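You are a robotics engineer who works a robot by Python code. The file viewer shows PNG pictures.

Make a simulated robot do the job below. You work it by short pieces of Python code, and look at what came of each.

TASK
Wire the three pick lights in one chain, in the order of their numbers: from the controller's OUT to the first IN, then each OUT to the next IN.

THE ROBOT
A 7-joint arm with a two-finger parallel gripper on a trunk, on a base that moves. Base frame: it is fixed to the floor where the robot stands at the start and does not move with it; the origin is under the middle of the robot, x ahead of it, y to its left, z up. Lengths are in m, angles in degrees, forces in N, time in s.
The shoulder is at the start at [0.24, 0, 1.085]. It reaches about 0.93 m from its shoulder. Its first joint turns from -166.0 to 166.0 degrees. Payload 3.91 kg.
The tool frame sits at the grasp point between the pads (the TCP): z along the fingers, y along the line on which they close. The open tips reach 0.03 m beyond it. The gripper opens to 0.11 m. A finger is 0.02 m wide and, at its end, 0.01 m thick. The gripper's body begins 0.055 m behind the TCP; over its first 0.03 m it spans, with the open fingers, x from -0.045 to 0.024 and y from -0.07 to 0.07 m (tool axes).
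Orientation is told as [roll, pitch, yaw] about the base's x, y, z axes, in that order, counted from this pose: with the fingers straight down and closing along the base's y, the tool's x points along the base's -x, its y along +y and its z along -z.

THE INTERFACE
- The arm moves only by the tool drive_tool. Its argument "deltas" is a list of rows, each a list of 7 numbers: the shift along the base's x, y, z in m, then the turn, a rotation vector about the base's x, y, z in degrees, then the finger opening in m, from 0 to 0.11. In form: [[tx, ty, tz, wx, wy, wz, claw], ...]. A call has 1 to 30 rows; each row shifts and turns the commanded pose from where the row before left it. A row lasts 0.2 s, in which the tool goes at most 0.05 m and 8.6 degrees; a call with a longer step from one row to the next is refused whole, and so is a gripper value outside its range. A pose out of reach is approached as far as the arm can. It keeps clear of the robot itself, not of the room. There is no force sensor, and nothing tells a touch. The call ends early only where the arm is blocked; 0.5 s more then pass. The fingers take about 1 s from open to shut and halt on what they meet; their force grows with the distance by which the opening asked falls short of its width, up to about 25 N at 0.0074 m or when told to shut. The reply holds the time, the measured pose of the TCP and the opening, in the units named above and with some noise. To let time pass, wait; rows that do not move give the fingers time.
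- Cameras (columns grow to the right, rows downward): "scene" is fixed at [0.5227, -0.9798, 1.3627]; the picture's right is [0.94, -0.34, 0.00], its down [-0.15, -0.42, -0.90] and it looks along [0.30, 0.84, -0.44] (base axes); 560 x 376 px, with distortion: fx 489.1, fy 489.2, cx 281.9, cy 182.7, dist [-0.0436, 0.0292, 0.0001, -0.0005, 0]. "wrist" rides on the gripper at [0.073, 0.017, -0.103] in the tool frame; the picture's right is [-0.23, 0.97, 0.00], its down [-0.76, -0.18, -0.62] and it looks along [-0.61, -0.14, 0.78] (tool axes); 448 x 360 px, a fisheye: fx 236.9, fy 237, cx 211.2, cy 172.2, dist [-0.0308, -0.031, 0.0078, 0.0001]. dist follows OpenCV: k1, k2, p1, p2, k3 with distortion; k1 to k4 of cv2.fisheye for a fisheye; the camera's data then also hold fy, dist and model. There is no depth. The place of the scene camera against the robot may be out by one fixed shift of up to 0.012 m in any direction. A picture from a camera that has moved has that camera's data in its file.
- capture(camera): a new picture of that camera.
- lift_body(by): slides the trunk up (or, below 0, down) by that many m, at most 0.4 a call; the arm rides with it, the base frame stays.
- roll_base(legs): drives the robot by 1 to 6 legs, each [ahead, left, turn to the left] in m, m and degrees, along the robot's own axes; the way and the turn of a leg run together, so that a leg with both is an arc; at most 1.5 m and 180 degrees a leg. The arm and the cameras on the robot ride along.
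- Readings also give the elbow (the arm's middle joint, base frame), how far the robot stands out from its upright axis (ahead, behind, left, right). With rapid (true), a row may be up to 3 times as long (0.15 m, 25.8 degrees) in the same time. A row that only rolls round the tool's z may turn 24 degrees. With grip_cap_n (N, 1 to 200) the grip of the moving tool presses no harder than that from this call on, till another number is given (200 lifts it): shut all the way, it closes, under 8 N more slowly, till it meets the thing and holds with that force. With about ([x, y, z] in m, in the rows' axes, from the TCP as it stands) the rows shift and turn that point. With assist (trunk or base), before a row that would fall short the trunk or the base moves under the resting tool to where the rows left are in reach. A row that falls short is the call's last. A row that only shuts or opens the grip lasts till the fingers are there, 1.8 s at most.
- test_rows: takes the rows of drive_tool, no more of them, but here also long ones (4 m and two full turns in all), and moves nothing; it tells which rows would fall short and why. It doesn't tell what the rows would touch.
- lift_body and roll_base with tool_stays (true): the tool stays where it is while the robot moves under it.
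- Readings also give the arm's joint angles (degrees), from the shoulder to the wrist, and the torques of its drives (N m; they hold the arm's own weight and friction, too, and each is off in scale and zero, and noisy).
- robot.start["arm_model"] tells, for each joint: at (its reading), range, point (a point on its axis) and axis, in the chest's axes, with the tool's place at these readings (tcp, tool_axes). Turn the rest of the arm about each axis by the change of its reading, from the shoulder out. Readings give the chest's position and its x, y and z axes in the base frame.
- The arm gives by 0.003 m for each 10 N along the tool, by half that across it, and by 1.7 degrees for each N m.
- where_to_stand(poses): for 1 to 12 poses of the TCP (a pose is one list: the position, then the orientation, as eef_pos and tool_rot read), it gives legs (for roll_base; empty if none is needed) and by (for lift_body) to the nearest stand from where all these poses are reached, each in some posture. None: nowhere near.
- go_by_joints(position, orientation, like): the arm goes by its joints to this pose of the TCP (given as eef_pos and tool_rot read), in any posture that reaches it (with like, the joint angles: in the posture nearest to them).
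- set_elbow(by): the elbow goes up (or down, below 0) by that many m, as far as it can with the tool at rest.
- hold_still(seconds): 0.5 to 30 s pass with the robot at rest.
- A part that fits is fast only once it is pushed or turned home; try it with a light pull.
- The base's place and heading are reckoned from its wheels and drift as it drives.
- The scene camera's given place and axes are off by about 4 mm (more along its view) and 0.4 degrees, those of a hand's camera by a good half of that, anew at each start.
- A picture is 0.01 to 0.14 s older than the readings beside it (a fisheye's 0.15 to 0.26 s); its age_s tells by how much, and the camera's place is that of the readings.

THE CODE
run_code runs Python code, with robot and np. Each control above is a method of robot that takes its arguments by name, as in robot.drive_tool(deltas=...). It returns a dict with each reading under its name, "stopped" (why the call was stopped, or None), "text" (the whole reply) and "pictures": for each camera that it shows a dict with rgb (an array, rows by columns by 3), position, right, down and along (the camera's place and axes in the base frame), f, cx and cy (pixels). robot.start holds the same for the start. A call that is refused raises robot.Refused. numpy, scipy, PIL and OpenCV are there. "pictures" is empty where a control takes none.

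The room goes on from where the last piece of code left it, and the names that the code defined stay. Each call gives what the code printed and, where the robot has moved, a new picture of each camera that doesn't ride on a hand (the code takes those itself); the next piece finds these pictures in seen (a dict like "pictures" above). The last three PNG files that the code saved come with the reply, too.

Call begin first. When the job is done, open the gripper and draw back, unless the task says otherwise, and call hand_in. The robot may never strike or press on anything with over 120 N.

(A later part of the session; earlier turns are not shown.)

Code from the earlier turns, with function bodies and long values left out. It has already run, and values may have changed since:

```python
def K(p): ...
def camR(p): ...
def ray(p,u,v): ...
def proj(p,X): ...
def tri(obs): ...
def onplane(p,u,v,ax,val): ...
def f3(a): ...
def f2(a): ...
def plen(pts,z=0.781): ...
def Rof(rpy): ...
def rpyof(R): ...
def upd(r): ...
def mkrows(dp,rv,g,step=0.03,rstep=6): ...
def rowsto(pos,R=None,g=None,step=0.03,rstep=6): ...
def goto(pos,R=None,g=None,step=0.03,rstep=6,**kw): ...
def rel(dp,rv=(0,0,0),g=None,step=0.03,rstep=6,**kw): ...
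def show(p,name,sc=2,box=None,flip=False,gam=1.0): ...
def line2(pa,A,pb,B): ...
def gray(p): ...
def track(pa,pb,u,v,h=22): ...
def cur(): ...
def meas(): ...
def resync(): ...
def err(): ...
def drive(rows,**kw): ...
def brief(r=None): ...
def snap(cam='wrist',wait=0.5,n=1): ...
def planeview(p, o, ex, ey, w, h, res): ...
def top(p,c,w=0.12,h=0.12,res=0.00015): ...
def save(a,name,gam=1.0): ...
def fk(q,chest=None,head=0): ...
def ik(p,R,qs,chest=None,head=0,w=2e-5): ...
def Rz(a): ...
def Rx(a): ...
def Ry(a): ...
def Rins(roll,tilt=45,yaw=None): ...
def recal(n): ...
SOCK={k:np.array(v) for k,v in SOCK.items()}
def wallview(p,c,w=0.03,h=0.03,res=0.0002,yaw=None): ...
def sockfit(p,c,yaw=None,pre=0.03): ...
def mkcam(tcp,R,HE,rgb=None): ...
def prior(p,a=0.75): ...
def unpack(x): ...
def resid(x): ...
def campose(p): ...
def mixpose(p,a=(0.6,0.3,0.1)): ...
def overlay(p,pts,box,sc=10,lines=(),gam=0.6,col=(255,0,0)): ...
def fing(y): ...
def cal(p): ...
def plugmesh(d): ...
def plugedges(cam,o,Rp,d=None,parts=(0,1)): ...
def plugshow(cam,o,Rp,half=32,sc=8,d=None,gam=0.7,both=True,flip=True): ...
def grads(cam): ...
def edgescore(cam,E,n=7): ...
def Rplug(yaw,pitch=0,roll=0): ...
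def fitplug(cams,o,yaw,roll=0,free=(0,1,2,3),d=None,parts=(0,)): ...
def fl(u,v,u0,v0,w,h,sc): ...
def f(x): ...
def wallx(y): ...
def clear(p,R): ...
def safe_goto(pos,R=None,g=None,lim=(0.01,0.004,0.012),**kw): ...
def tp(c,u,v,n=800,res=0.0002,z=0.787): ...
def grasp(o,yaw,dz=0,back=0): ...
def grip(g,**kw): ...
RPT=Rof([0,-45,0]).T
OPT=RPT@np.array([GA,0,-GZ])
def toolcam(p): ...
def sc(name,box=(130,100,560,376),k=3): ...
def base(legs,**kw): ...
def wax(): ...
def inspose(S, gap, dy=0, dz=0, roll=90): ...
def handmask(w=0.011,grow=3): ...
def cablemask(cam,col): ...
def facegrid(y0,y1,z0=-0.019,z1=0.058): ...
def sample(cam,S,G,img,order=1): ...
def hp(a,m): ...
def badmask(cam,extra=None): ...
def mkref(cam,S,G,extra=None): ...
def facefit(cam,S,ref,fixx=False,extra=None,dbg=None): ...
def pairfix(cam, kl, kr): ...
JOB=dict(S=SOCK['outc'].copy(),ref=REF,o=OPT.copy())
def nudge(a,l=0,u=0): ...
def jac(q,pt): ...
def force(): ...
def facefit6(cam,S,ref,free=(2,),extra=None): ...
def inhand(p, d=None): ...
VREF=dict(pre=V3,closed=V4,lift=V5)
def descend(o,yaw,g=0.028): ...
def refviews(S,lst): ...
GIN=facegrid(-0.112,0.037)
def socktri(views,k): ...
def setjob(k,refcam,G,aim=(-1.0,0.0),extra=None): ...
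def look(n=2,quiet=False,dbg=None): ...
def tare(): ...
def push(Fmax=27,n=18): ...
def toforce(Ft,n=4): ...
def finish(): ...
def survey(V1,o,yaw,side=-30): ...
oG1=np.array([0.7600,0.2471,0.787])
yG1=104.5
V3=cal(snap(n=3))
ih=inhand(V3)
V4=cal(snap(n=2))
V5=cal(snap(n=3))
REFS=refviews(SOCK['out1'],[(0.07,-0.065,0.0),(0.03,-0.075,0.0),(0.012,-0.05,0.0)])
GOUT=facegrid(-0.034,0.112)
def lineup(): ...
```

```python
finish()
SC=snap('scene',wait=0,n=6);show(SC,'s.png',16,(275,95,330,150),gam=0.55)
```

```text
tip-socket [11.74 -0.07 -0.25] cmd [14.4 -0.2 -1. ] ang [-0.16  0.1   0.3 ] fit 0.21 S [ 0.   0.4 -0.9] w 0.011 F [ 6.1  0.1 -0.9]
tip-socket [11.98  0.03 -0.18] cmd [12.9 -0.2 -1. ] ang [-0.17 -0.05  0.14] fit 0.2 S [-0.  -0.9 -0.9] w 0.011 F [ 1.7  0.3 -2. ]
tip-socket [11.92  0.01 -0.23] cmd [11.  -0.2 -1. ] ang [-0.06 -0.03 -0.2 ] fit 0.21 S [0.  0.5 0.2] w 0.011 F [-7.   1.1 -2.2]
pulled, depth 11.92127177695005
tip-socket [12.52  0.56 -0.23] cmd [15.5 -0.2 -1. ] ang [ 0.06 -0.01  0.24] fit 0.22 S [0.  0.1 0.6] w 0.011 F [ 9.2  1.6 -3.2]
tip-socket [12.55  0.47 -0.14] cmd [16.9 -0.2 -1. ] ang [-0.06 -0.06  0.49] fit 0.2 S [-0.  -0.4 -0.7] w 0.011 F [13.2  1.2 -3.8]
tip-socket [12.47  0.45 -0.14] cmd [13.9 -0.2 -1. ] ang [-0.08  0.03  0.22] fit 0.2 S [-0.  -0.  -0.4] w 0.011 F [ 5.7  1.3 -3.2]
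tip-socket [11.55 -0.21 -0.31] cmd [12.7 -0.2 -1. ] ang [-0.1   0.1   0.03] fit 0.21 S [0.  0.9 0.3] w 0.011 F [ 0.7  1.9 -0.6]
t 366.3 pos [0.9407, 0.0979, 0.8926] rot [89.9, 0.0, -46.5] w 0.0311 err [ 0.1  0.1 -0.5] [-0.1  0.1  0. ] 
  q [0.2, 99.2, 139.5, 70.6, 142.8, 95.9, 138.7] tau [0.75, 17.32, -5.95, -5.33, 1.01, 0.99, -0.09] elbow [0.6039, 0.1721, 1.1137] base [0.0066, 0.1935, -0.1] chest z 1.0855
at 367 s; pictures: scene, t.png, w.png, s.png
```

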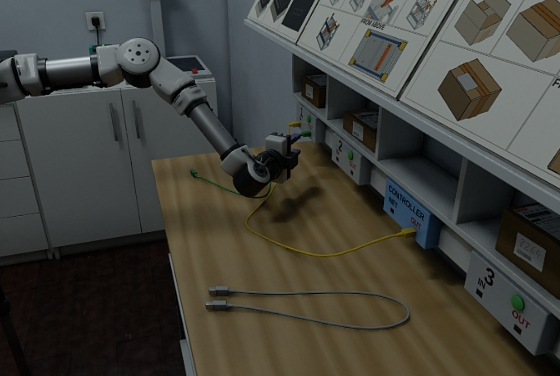

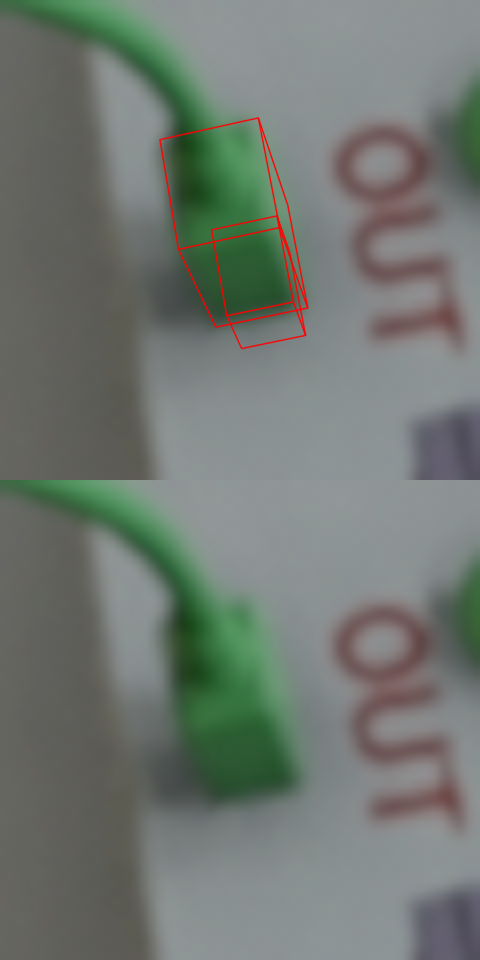

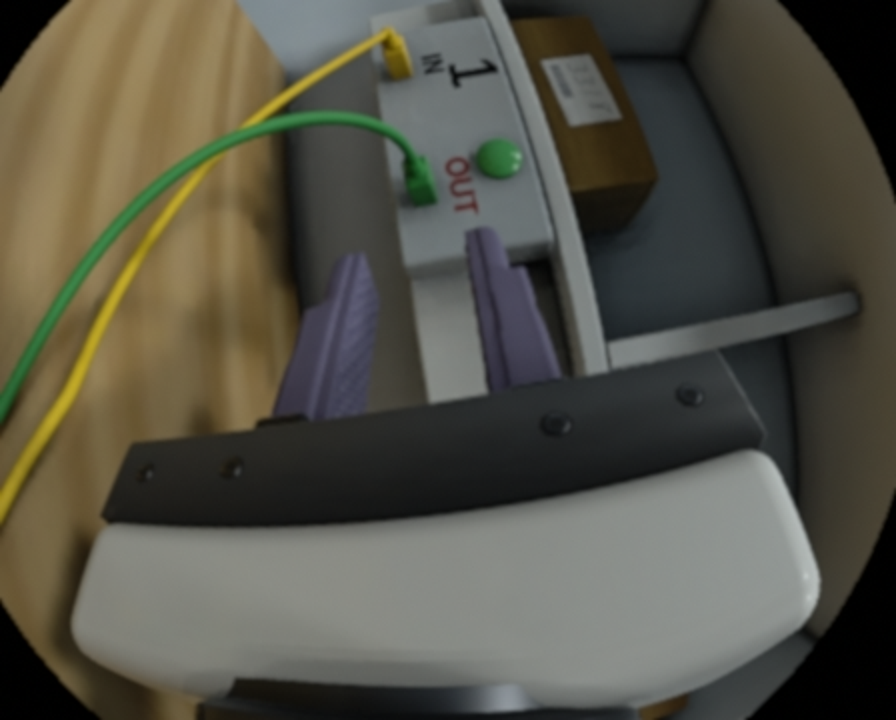

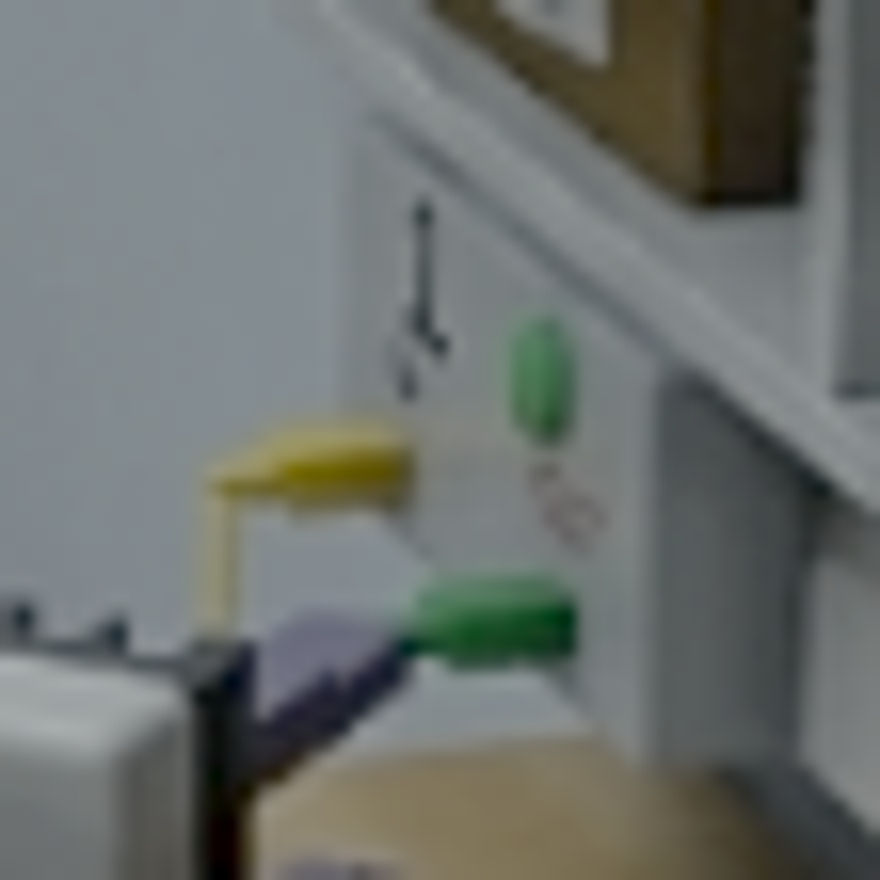

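```python
safe_goto([0.92,0.075,0.96],Rins(90),step=0.015)
safe_goto([0.82,0.10,0.97],Rins(30),step=0.02)
safe_goto([0.74,0.20,0.93],[0,-25,60],g=0.09)
safe_goto([0.707,0.262,0.853],[0,-15,98]);brief()
V1=cal(snap(n=3));save(top(V1,[0.71,0.25,0.794],0.16,0.16,0.0002),'a.png',0.8);show(V1,'w.png',2,flip=True)
```

```text
t 375.6 pos [0.7083, 0.2616, 0.851] rot [0.1, -14.9, 97.9] w 0.0899 err [ 1.3 -0.4 -2. ] [-0.1  0.1 -0.1] 
  q [-56.0, 93.5, 97.8, 109.5, 96.4, 94.6, 28.6] tau [0.92, 12.39, -10.9, -0.23, 0.15, 0.24, -0.08] elbow [0.4737, 0.4745, 1.1049] base [0.0066, 0.1935, -0.1] chest z 1.0854
at 376 s; pictures: scene, a.png, w.png
```

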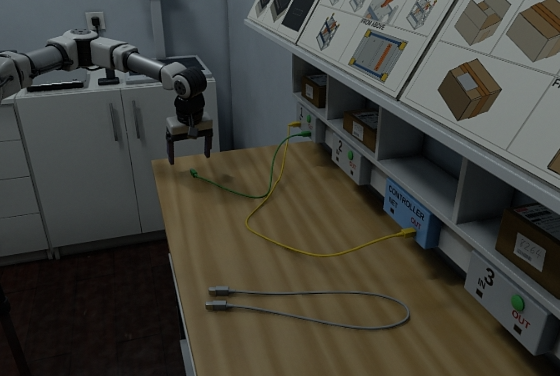

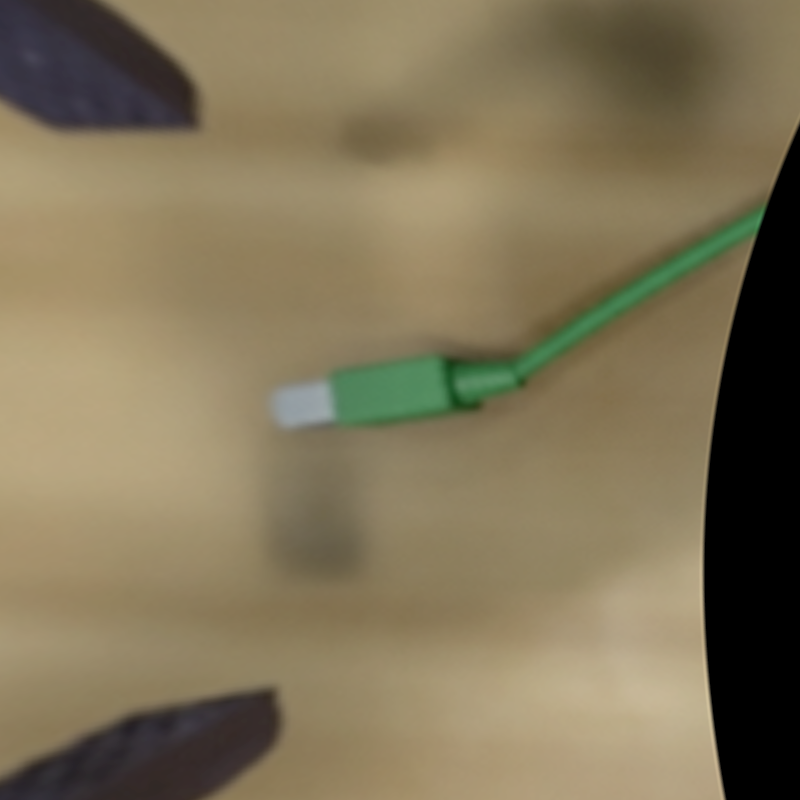

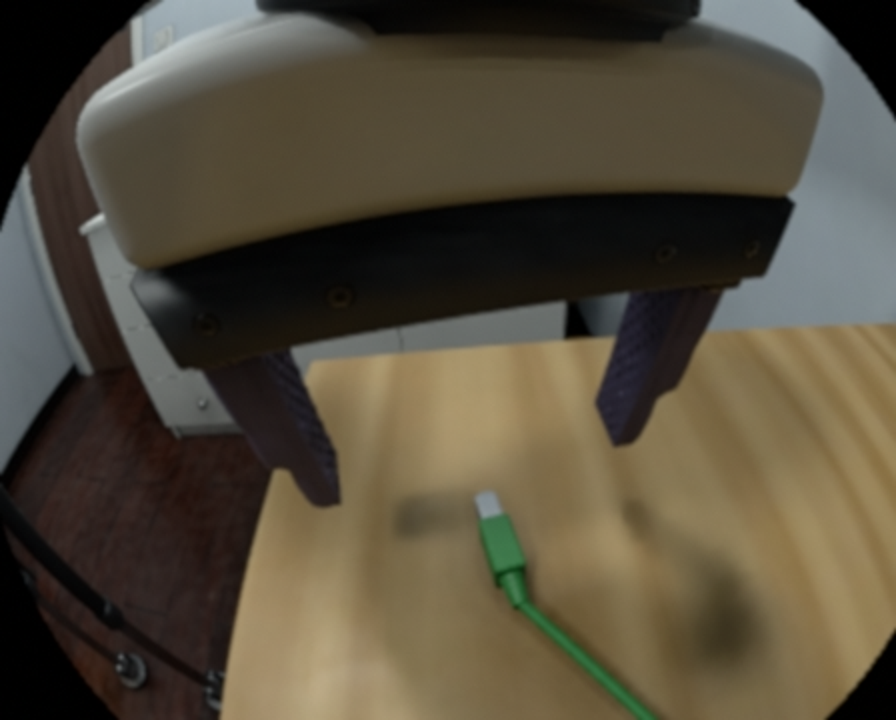

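```python
rG2,V2=survey(V1,tp([0.71,0.25],333,398),97)
assert rG2[3]==0
oG2=np.r_[rG2[0][:2],0.787];yG2=rG2[1]
V3=descend(oG2,yG2)
save([plugshow(toolcam(v),OPT,RPT,30,8) for v in (VREF['pre'],V3)],'a.png')
```

```text
one view (array([0.7106, 0.2632, 0.787 ]), np.float64(97.9451041407062), np.float64(0.0), np.float64(0.0), np.float64(121.35576043555344))
t 378.0 pos [0.7031, 0.2463, 0.835] rot [-0.1, -39.8, 67.9] w 0.0703 err [0.  1.6 1. ] [-0.2  0.  -0.1] 
  q [-45.3, 100.8, 111.8, 119.1, 115.7, 97.5, 36.5] tau [0.99, 12.06, -9.75, -0.56, 0.51, 0.82, -0.15] elbow [0.5161, 0.4252, 1.1397] base [0.0066, 0.1935, -0.1] chest z 1.0854
side (array([0.7096, 0.2633, 0.7878]), np.float64(100.90535011041328), np.float64(0.0), np.float64(0.0), np.float64(257.52577125755613))
flat (array([0.7109, 0.2638, 0.7874]), np.float64(101.47779276748105), np.float64(0.0), np.float64(90.0), np.float64(217.45097127027222))
free (array([0.7092, 0.2625, 0.7886]), np.float64(100.74628603398773), np.float64(0.3091745021313188), np.float64(-5.4200028481243345), np.float64(268.80415109993544))
t 382.1 pos [0.7147, 0.234, 0.8104] rot [0.4, -44.9, 100.6] w 0.0282 err [-0.7  1.   0.9] [-0.2  0.3 -0. ] 
  q [-30.7, 100.7, 119.9, 97.8, 94.3, 102.7, 15.1] tau [1.07, 13.78, -8.99, -1.91, 0.34, 0.95, -0.06] elbow [0.5665, 0.3522, 1.1361] base [0.0066, 0.1935, -0.1] chest z 1.085
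tcp [0.7144 0.2341 0.8098] cmd [0.7154 0.233  0.8095] in hand (array([ 0.  , -0.26, -0.64]), np.float64(189.6))
at 383 s; pictures: scene, t.png, a.png
```

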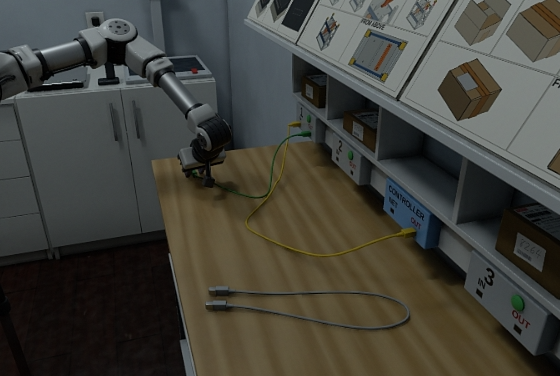

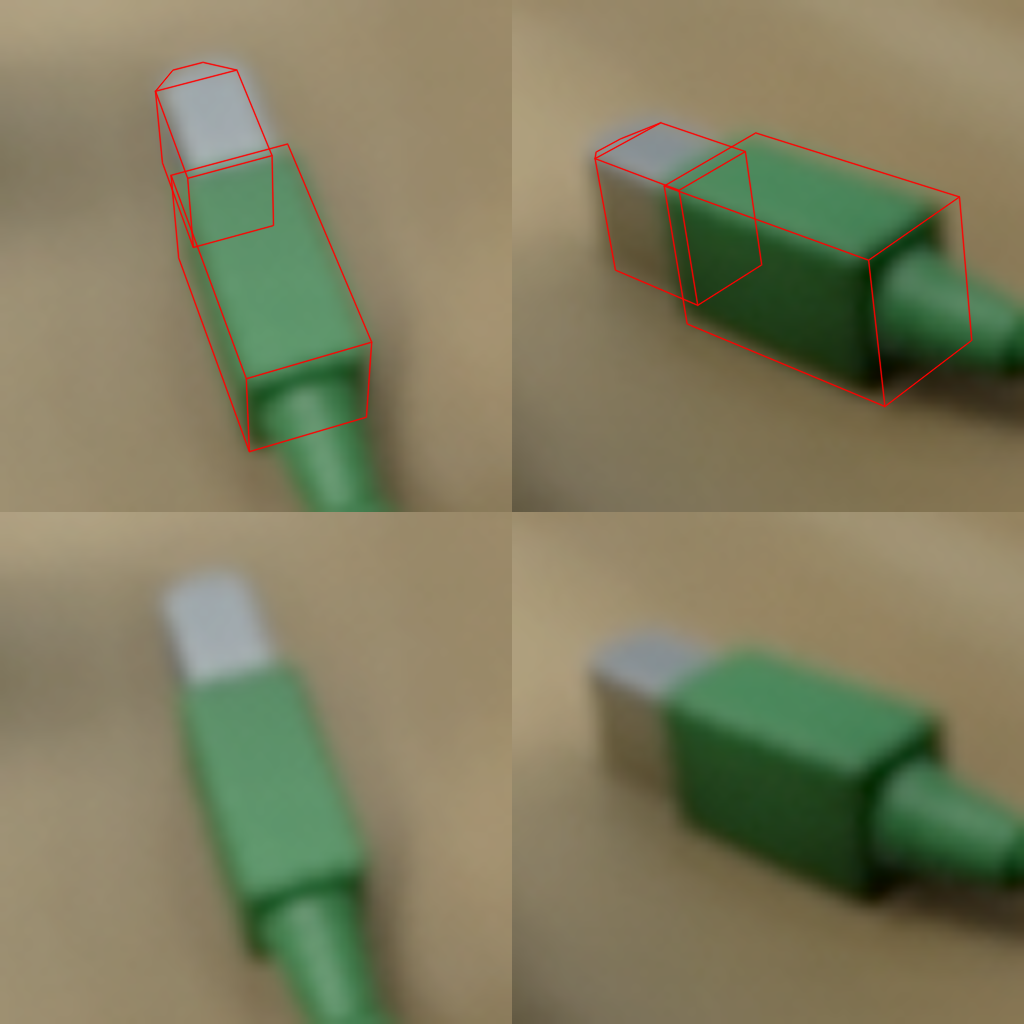

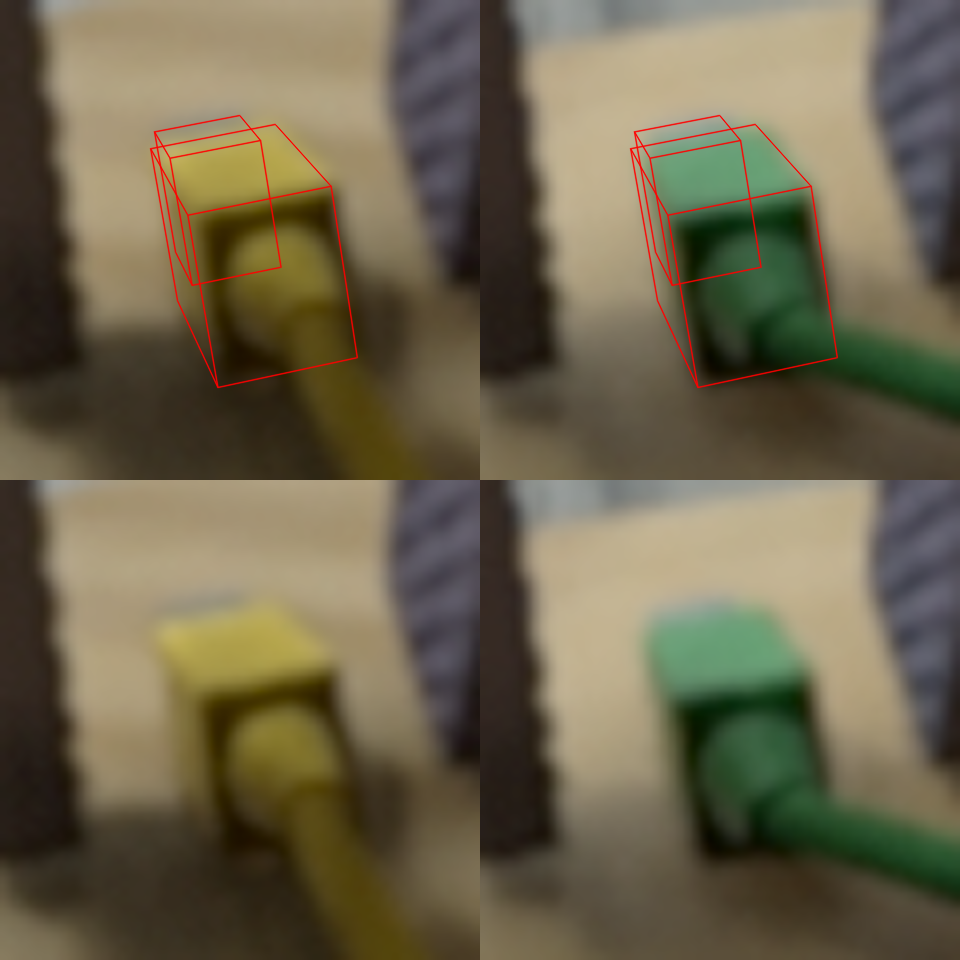

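```python
grip(0.016);grip(0.0);brief();V4=cal(snap(n=2));print(inhand(V4))
rel([0,0,0.04],step=0.01);V5=cal(snap(n=3));print(inhand(V5))
safe_goto([0.72,0.14,0.90],[0,-45,70],step=0.015)
safe_goto([0.76,0.02,0.92],[0,-45,25],step=0.015)
sc('a.png',(130,100,400,320),4)
base([[0,-0.27,0]],tool_stays=True)
safe_goto([0.83,-0.05,0.93],Rins(30),step=0.015)
safe_goto([0.89,-0.07,0.92],Rins(80),step=0.015);brief()
sc('b.png',(130,100,400,320),4)
I1=cal(snap(n=3));show(I1,'w.png',2)
```

```text
t 384.2 pos [0.7146, 0.2341, 0.8105] rot [0.4, -44.9, 100.6] w 0.0106 err [-0.8  1.1  1. ] [-0.2  0.3 -0. ] 
  q [-30.7, 100.7, 119.9, 97.9, 94.3, 102.7, 15.1] tau [1.15, 13.93, -8.71, -1.96, 0.28, 0.99, -0.13] elbow [0.5646, 0.3524, 1.1352] base [0.0066, 0.1935, -0.1] chest z 1.085
(array([ 0.  , -0.09, -0.56]), np.float64(97.6))
(array([ 0.  , -0.09, -0.4 ]), np.float64(164.1))
base [0.006, -0.0814, 0.2] None [0.7588, 0.0171, 0.9198] [0.3, -44.9, 25.1]
t 400.7 pos [0.8913, -0.07, 0.9199] rot [82.7, -7.0, -46.1] w 0.0106 err [ 1.3  0.  -0.1] [-0.1  0.2 -0. ] 
  q [-20.3, 109.0, 132.2, 96.3, 145.6, 95.3, 129.5] tau [1.04, 15.24, -7.48, -4.18, 1.18, 1.17, -0.07] elbow [0.5797, 0.0194, 1.1762] base [0.006, -0.0813, 0.2] chest z 1.082
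at 401 s; pictures: scene, a.png, b.png, w.png
```

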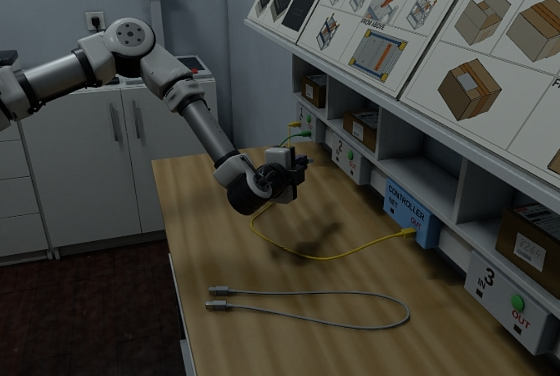

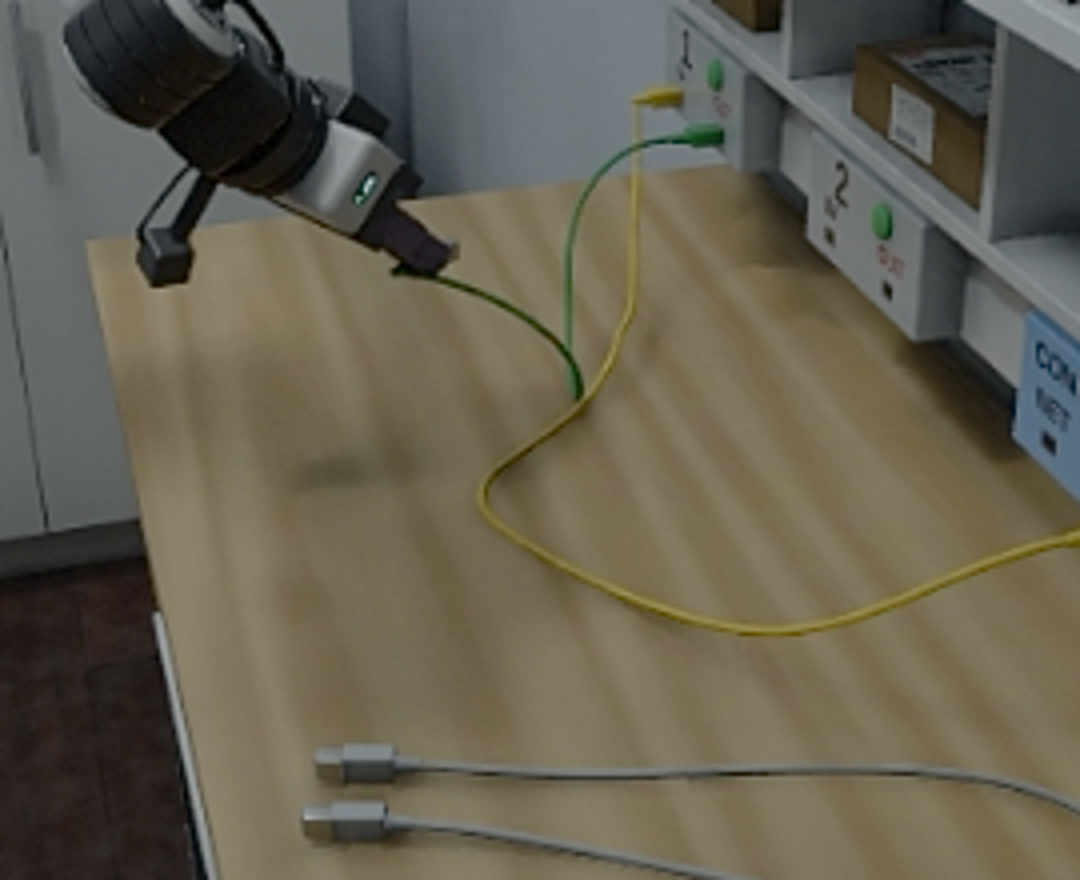

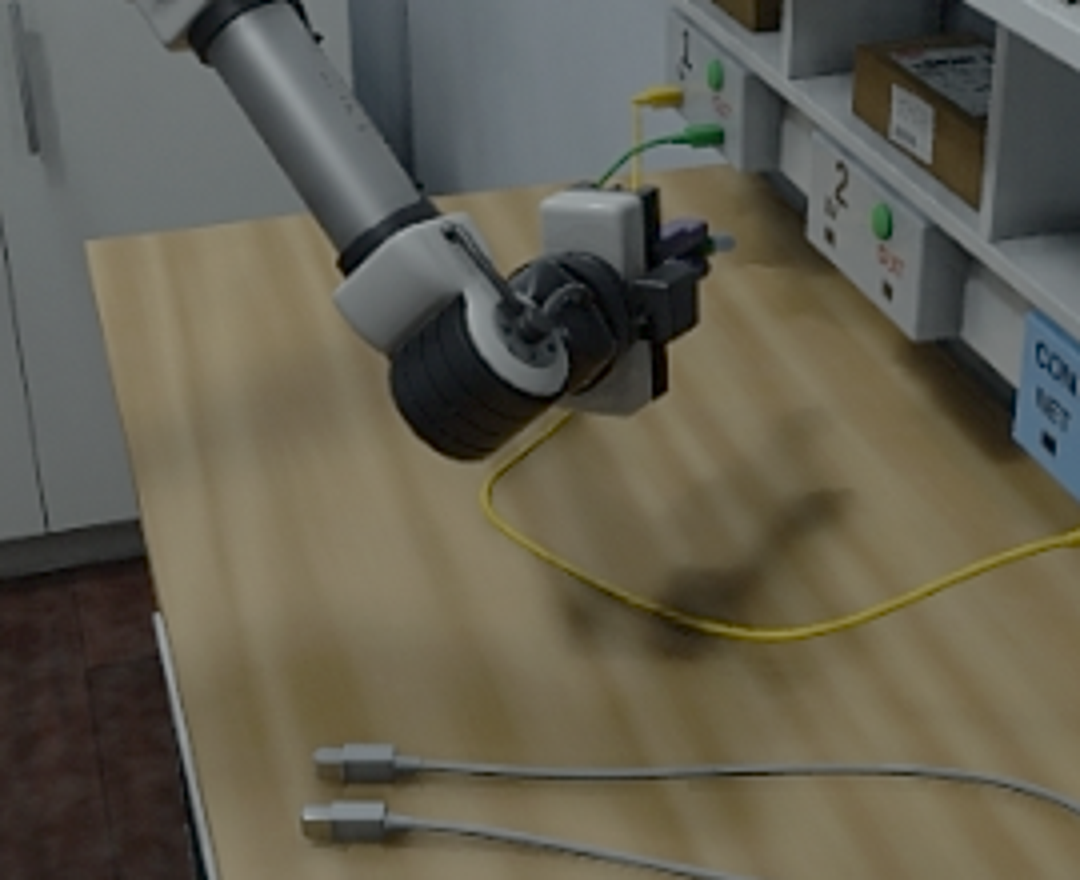

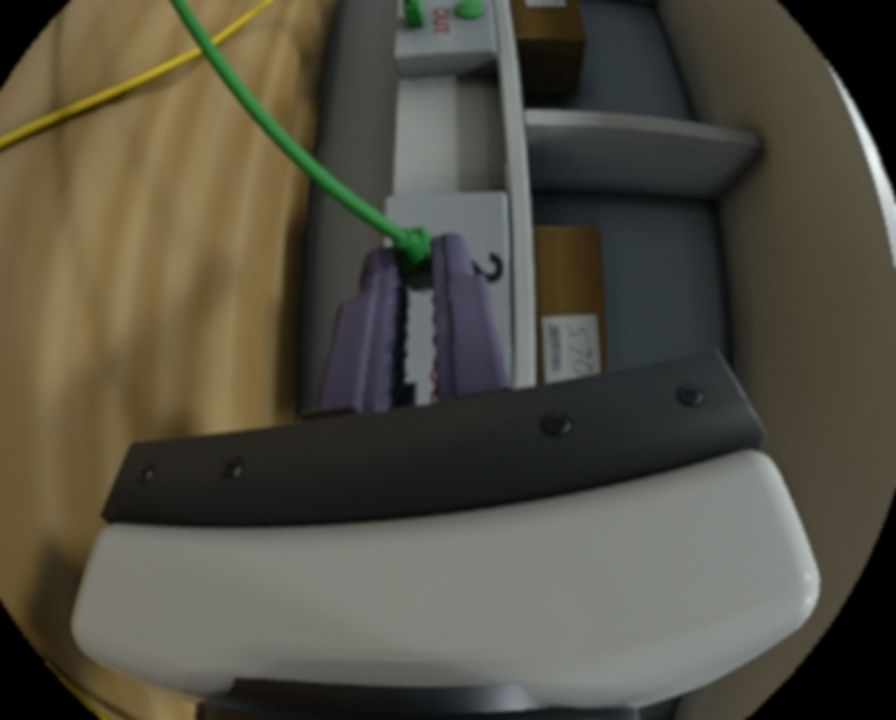

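```python
SOCK['in2']=np.array([1.0145,-0.012,0.894]);SOCK['out2']=np.array([1.0123,-0.092,0.894])
REFS=refviews(SOCK['in2'],[(0.09,-0.07,0.0),(0.08,-0.145,0.0),(0.03,-0.135,0.0),(0.03,-0.075,0.0),(0.015,-0.052,0.0)])
a=socktri(REFS,'in2');b=socktri(REFS,'out2');print(np.linalg.norm(a-b),np.degrees(np.arctan2(a[0]-b[0],a[1]-b[1])))
print(pairfix(REFS[1],'in2','out2'),pairfix(REFS[2],'in2','out2'))
show(REFS[-1],'w.png',2)
save([plugshow(toolcam(v),OPT,RPT,30,8) for v in (VREF['lift'],V5,REFS[-1])],'t.png')
```

```text
in2 0 [ 1.0144 -0.0144  0.8934] [215.5 104.1] 0.028
  in2 1 [ 1.0144 -0.0155  0.8936] [203.2  50.3] 0.018
  in2 2 [ 1.0144 -0.0151  0.8937] [196.6  31.8] 0.032
  in2 3 [ 1.0144 -0.0149  0.8938] [206.6  75.4] 0.02
  in2 4 [ 1.0144 -0.0161  0.8929] [206.1  89.1] 0.021
in2 [ 1.0148 -0.015   0.8934] [0.0006, 0.0002, 0.0003, 0.0004, 0.0011]
  out2 1 [ 1.0122 -0.0948  0.8935] [213.4 104.1] 0.038
  out2 2 [ 1.0122 -0.0945  0.8939] [207.9  92.2] 0.017
out2 [ 1.0079 -0.0965  0.8941] [0.0002, 0.0002]
0.08184793582881912 4.849752952251188
True True [ 1.0144 -0.0155  0.8936] [ 1.0122 -0.0948  0.8935] spacing 0.07935417727316092
True True [ 1.0144 -0.0151  0.8937] [ 1.0122 -0.0945  0.8939] spacing 0.07944194305628818
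(array([ 1.0165, -0.0141,  0.8935]), array([ 1.0143, -0.094 ,  0.8934])) (array([ 1.0159, -0.0138,  0.8936]), array([ 1.0137, -0.0938,  0.8937]))
at 409 s; pictures: scene, w.png, t.png
```

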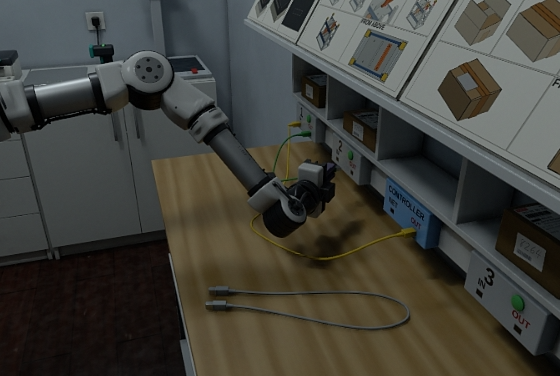

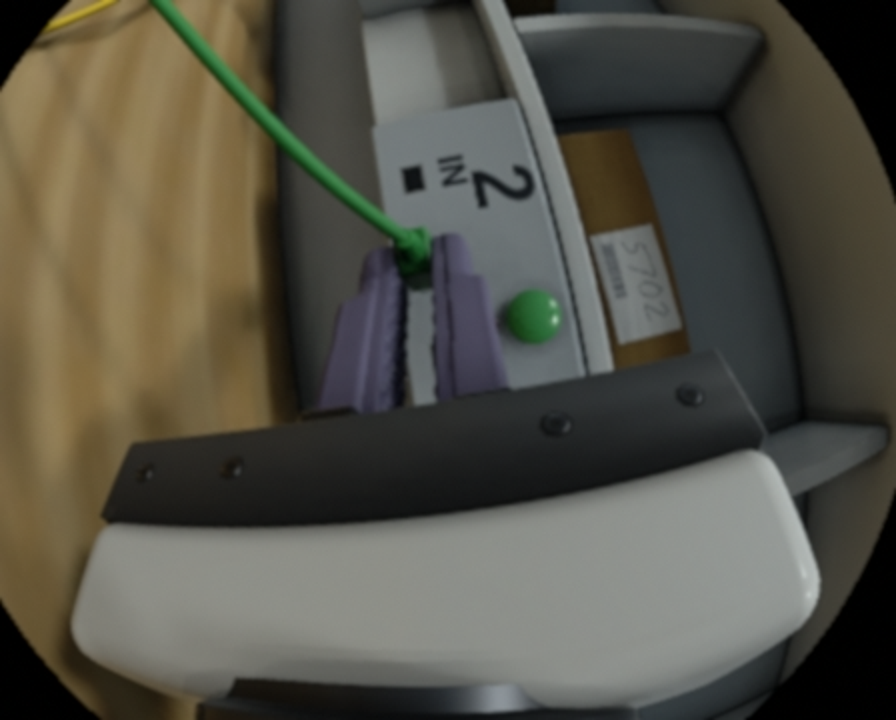

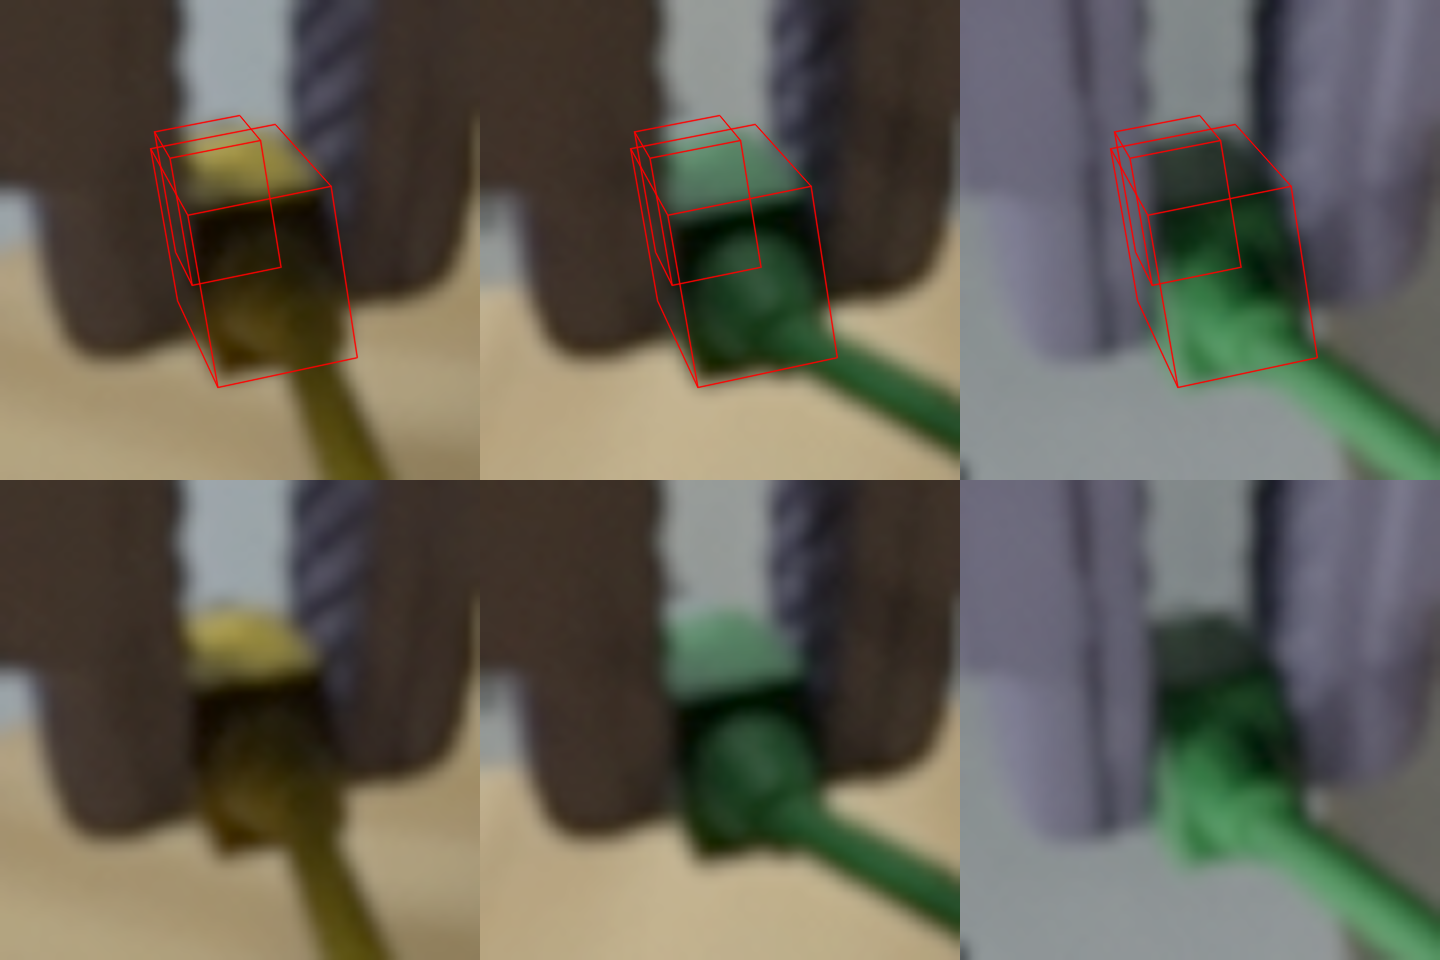

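```python
SOCK['in2']=np.array([1.0152,-0.0148,0.8934]);SOCK['out2']=np.array([1.013,-0.0945,0.8936])
recal(7)
setjob('in2',REFS[-1],GIN,aim=(-0.8,0.0));lineup()
assert np.abs(JOB['e'][1:]-JOB['aim']).max()<1.1
print(push(25))
save([plugshow(toolcam(v),OPT,RPT,30,8) for v in (REFS[-1],JOB['cam'])],'t.png')
```

```text
recal [ 0.7821 -0.2945  0.8     0.0336  0.1011 -0.1205]
tip-socket [-8.3  -0.64 -2.12] cmd [-9.  -0.8 -0. ] ang [-0.06 -0.03 -0.07] fit 0.17 S [0.  0.2 0.4] w 0.0105 F [0. 0. 0.]
tip-socket [-7.58  0.38  0.25] cmd [-7.3 -1.   2.1] ang [-0.04 -0.11  0.05] fit 0.16 S [ 0.   0.3 -0.3] w 0.0105 F [0. 0. 0.]
tip-socket [-6.37  0.04  0.12] cmd [-5.6 -1.5  2. ] ang [-0.1  -0.11  0.07] fit 0.17 S [ 0.   0.8 -0.7] w 0.0105 F [0. 0. 0.]
tip-socket [-2.5  -0.68  1.23] cmd [-3.9 -1.8  2. ] ang [-0.08 -0.12  0.09] fit 0.16 S [0.  0.3 0.2] w 0.0105 F [0. 0. 0.]
Traceback (most recent call last):
  File "code70", line 5, in <module>
    assert np.abs(JOB['e'][1:]-JOB['aim']).max()<1.1
           ^^^^^^^^^^^^^^^^^^^^^^^^^^^^^^^^^^^^^^^^^
AssertionError
at 417 s; pictures: scene, d.png
```

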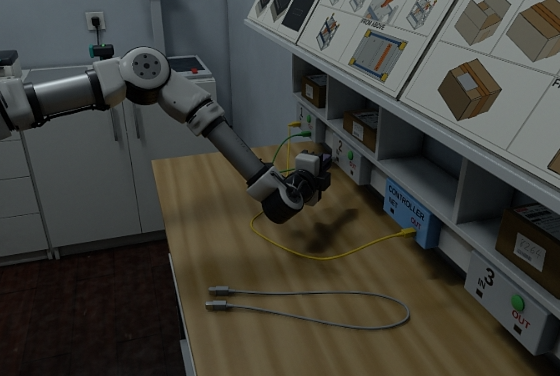

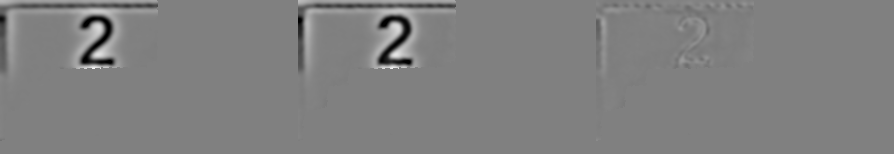

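```python
nudge(0,0,-0.9);e=look()
assert np.abs(JOB['e'][1:]-JOB['aim']).max()<1.1
print(push(25))
save([plugshow(toolcam(v),OPT,RPT,30,8) for v in (REFS[-1],JOB['cam'])],'t.png')
```

```text
tip-socket [-2.5  -0.68  1.26] cmd [-3.9 -1.8  1.1] ang [-0.08 -0.12  0.09] fit 0.16 S [0.  0.3 0.1] w 0.0105 F [-0.3 -0.2  0.1]
Traceback (most recent call last):
  File "code71", line 3, in <module>
    assert np.abs(JOB['e'][1:]-JOB['aim']).max()<1.1
           ^^^^^^^^^^^^^^^^^^^^^^^^^^^^^^^^^^^^^^^^^
AssertionError
at 417 s; pictures: scene
```

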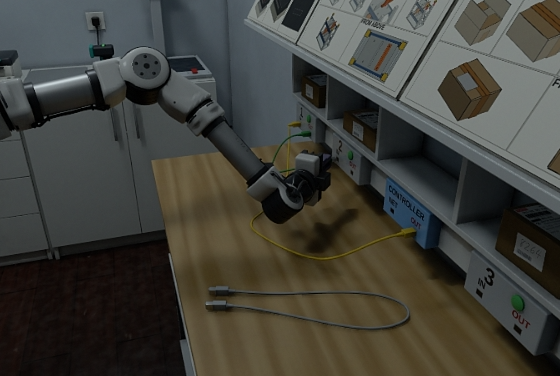

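```python
def trim():
    for i in range(6):
        d=JOB['aim']-JOB['e'][1:]
        if np.abs(d).max()<0.75: return
        nudge(0,*np.where(np.abs(d)>0.75,np.sign(d)*0.4,0));look()
trim()
assert np.abs(JOB['e'][1:]-JOB['aim']).max()<1.1
print(push(25))
save([plugshow(toolcam(v),OPT,RPT,30,8) for v in (REFS[-1],JOB['cam'])],'t.png')
```

```text
tip-socket [-3.22 -0.9   0.08] cmd [-3.9 -1.8  0.7] ang [-0.18 -0.07  0.14] fit 0.16 S [0.  0.3 0.9] w 0.0105 F [-0.5 -0.2  0. ]
tip-socket [-1.72 -0.19  0.15] cmd [-1.9 -1.8  0.7] ang [-0.05 -0.11  0.14] fit 0.17 S [-0.  -0.2  0.6] w 0.0105 F [-0.1 -0.   0. ]
tip-socket [0.16 0.01 0.02] cmd [ 0.1 -1.8  0.7] ang [-0.08 -0.18  0.24] fit 0.17 S [0.  0.4 0.1] w 0.0105 F [0.2 0.1 0.1]
tip-socket [ 1.78 -0.13 -0.05] cmd [ 2.1 -1.8  0.7] ang [-0.04  0.09  0.09] fit 0.17 S [ 0.   0.5 -0. ] w 0.0105 F [-0.  -0.3  0.9]
tip-socket [ 3.16 -0.44 -0.08] cmd [ 4.1 -1.8  0.7] ang [-0.17  0.02  0.25] fit 0.16 S [0.  0.5 0.2] w 0.0105 F [ 3.2 -0.5  0.2]
tip-socket [ 3.93 -0.46 -0.09] cmd [ 6.1 -1.8  0.7] ang [-0.06 -0.08  0.3 ] fit 0.17 S [0.  0.4 0.1] w 0.0105 F [ 6.  -0.6 -0.4]
tip-socket [ 6.06 -0.55 -0.17] cmd [ 8.1 -1.8  0.7] ang [ 0.04 -0.11  0.32] fit 0.18 S [0.  0.4 0.4] w 0.0105 F [ 7.  -0.2 -0.4]
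tip-socket [ 8.81 -0.29  0.03] cmd [10.1 -1.8  0.7] ang [-0.12 -0.06  0.56] fit 0.17 S [ 0.   0.4 -0.8] w 0.0105 F [12.4 -0.2 -1.2]
tip-socket [10.2  -0.11  0.11] cmd [12.1 -1.8  0.7] ang [ 0.04 -0.22  0.78] fit 0.18 S [-0.  -0.4  0.7] w 0.0105 F [17.4 -0.6 -2. ]
tip-socket [11.67 -0.39 -0.06] cmd [13.6 -1.8  0.7] ang [-0.07 -0.12  0.6 ] fit 0.18 S [0.  0.5 1.1] w 0.0105 F [13.2  0.3 -1.3]
tip-socket [13.95 -0.12  0.1 ] cmd [15.6 -1.8  0.7] ang [ 0.   -0.16  0.7 ] fit 0.19 S [0.  0.7 0.1] w 0.0105 F [13.1 -0.8 -1.3]
tip-socket [14.56 -0.09  0.15] cmd [17.6 -1.8  0.7] ang [-0.1  -0.13  0.74] fit 0.2 S [ 0.   0.2 -0.2] w 0.0105 F [21.2  0.1 -2.2]
tip-socket [14.53 -0.04  0.16] cmd [19.1 -1.8  0.7] ang [ 0.02 -0.22  0.89] fit 0.2 S [ 0.   0.3 -0.4] w 0.0105 F [26.3  0.5 -2.7]
True
at 430 s; pictures: scene, t.png
```

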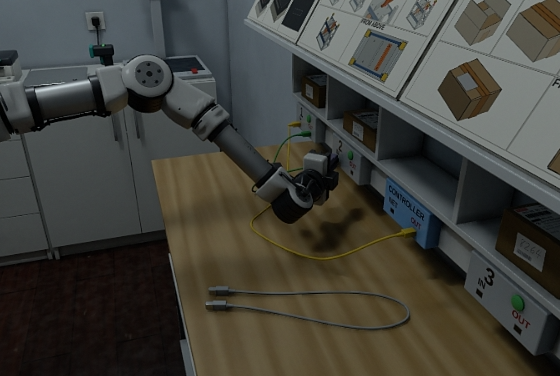

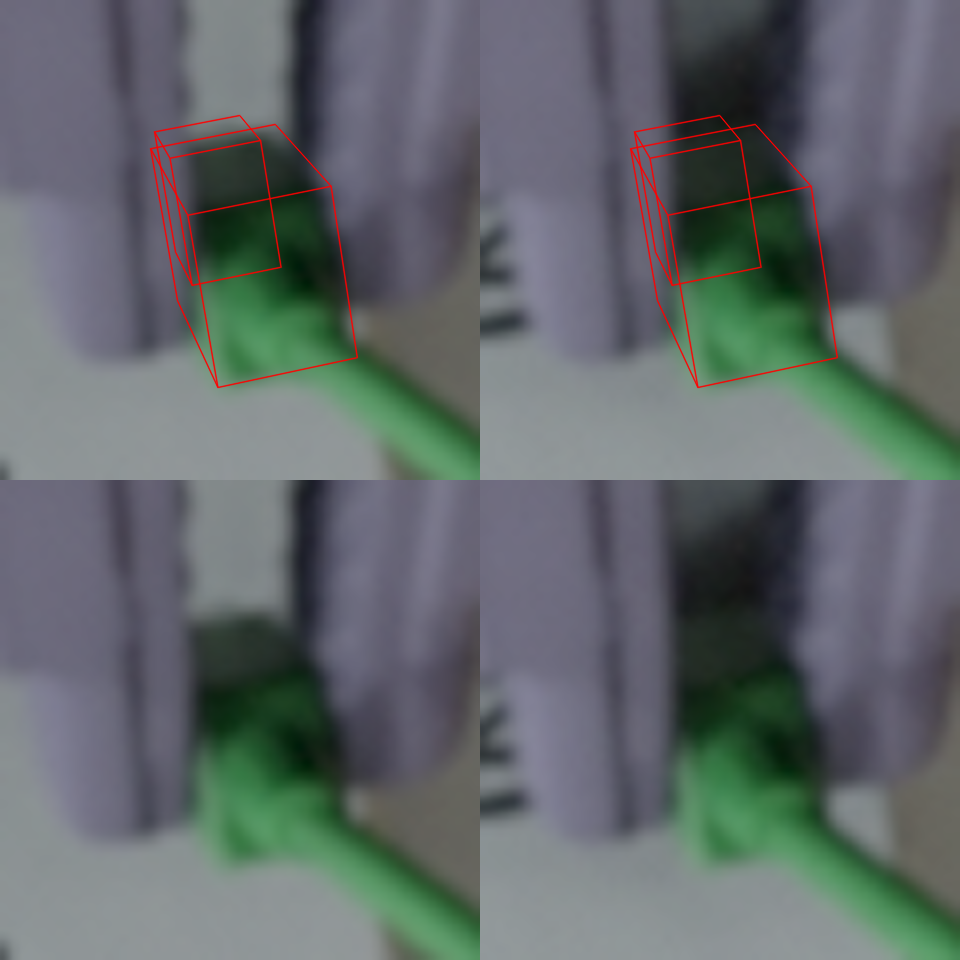

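```python
finish()
SC=snap('scene',wait=0,n=6);show(SC,'s.png',16,(310,130,365,185),gam=0.55)
```

```text
tip-socket [14.27 -0.2   0.1 ] cmd [14.6 -1.8  0.7] ang [-0.09 -0.09  0.27] fit 0.19 S [ 0.   0.3 -0.2] w 0.0105 F [ 9.1 -0.4 -0.9]
tip-socket [13.93 -0.29  0.06] cmd [12.3 -1.8  0.7] ang [-0.2   0.03  0.18] fit 0.18 S [-0.  -0.  -0.1] w 0.0105 F [ 1.5 -1.6  2.3]
tip-socket [13.47 -0.39  0.01] cmd [10.4 -1.8  0.7] ang [-0.06  0.01 -0.2 ] fit 0.19 S [ 0.   0.1 -0.2] w 0.0105 F [-6.4 -1.5  1.5]
pulled, depth 13.46881998045343
tip-socket [14.13 -0.22  0.09] cmd [14.9 -1.8  0.7] ang [-0.09 -0.03  0.42] fit 0.19 S [-0.  -0.1 -0.5] w 0.0105 F [ 9.1 -1.2 -0.3]
tip-socket [14.09 -0.19  0.09] cmd [16.4 -1.8  0.7] ang [-0.05 -0.06  0.65] fit 0.19 S [0.  0.2 0.3] w 0.0105 F [13.4 -1.5 -1.1]
tip-socket [14.14 -0.24  0.11] cmd [13.3 -1.8  0.7] ang [-0.1  -0.07  0.39] fit 0.19 S [-0.  -0.1 -0.1] w 0.0105 F [ 6.3 -1.1 -0.2]
tip-socket [13.57 -0.41  0.02] cmd [12.  -1.8  0.7] ang [-0.13 -0.07  0.27] fit 0.18 S [ 0.   0.1 -0.5] w 0.0105 F [ 0.8 -1.9  0.5]
t 442.1 pos [0.9369, -0.0892, 0.8939] rot [90.0, -0.2, -46.3] w 0.0315 err [ 1.7  0.2 -0.2] [-0.1 -0.1  0.2] 
  q [-11.3, 101.7, 138.3, 80.6, 149.2, 95.0, 136.2] tau [1.68, 16.58, -6.49, -4.42, 0.98, 1.13, -0.09] elbow [0.5973, -0.0329, 1.1317] base [0.006, -0.0813, 0.2] chest z 1.0833
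at 443 s; pictures: scene, t.png, w.png, s.png
```

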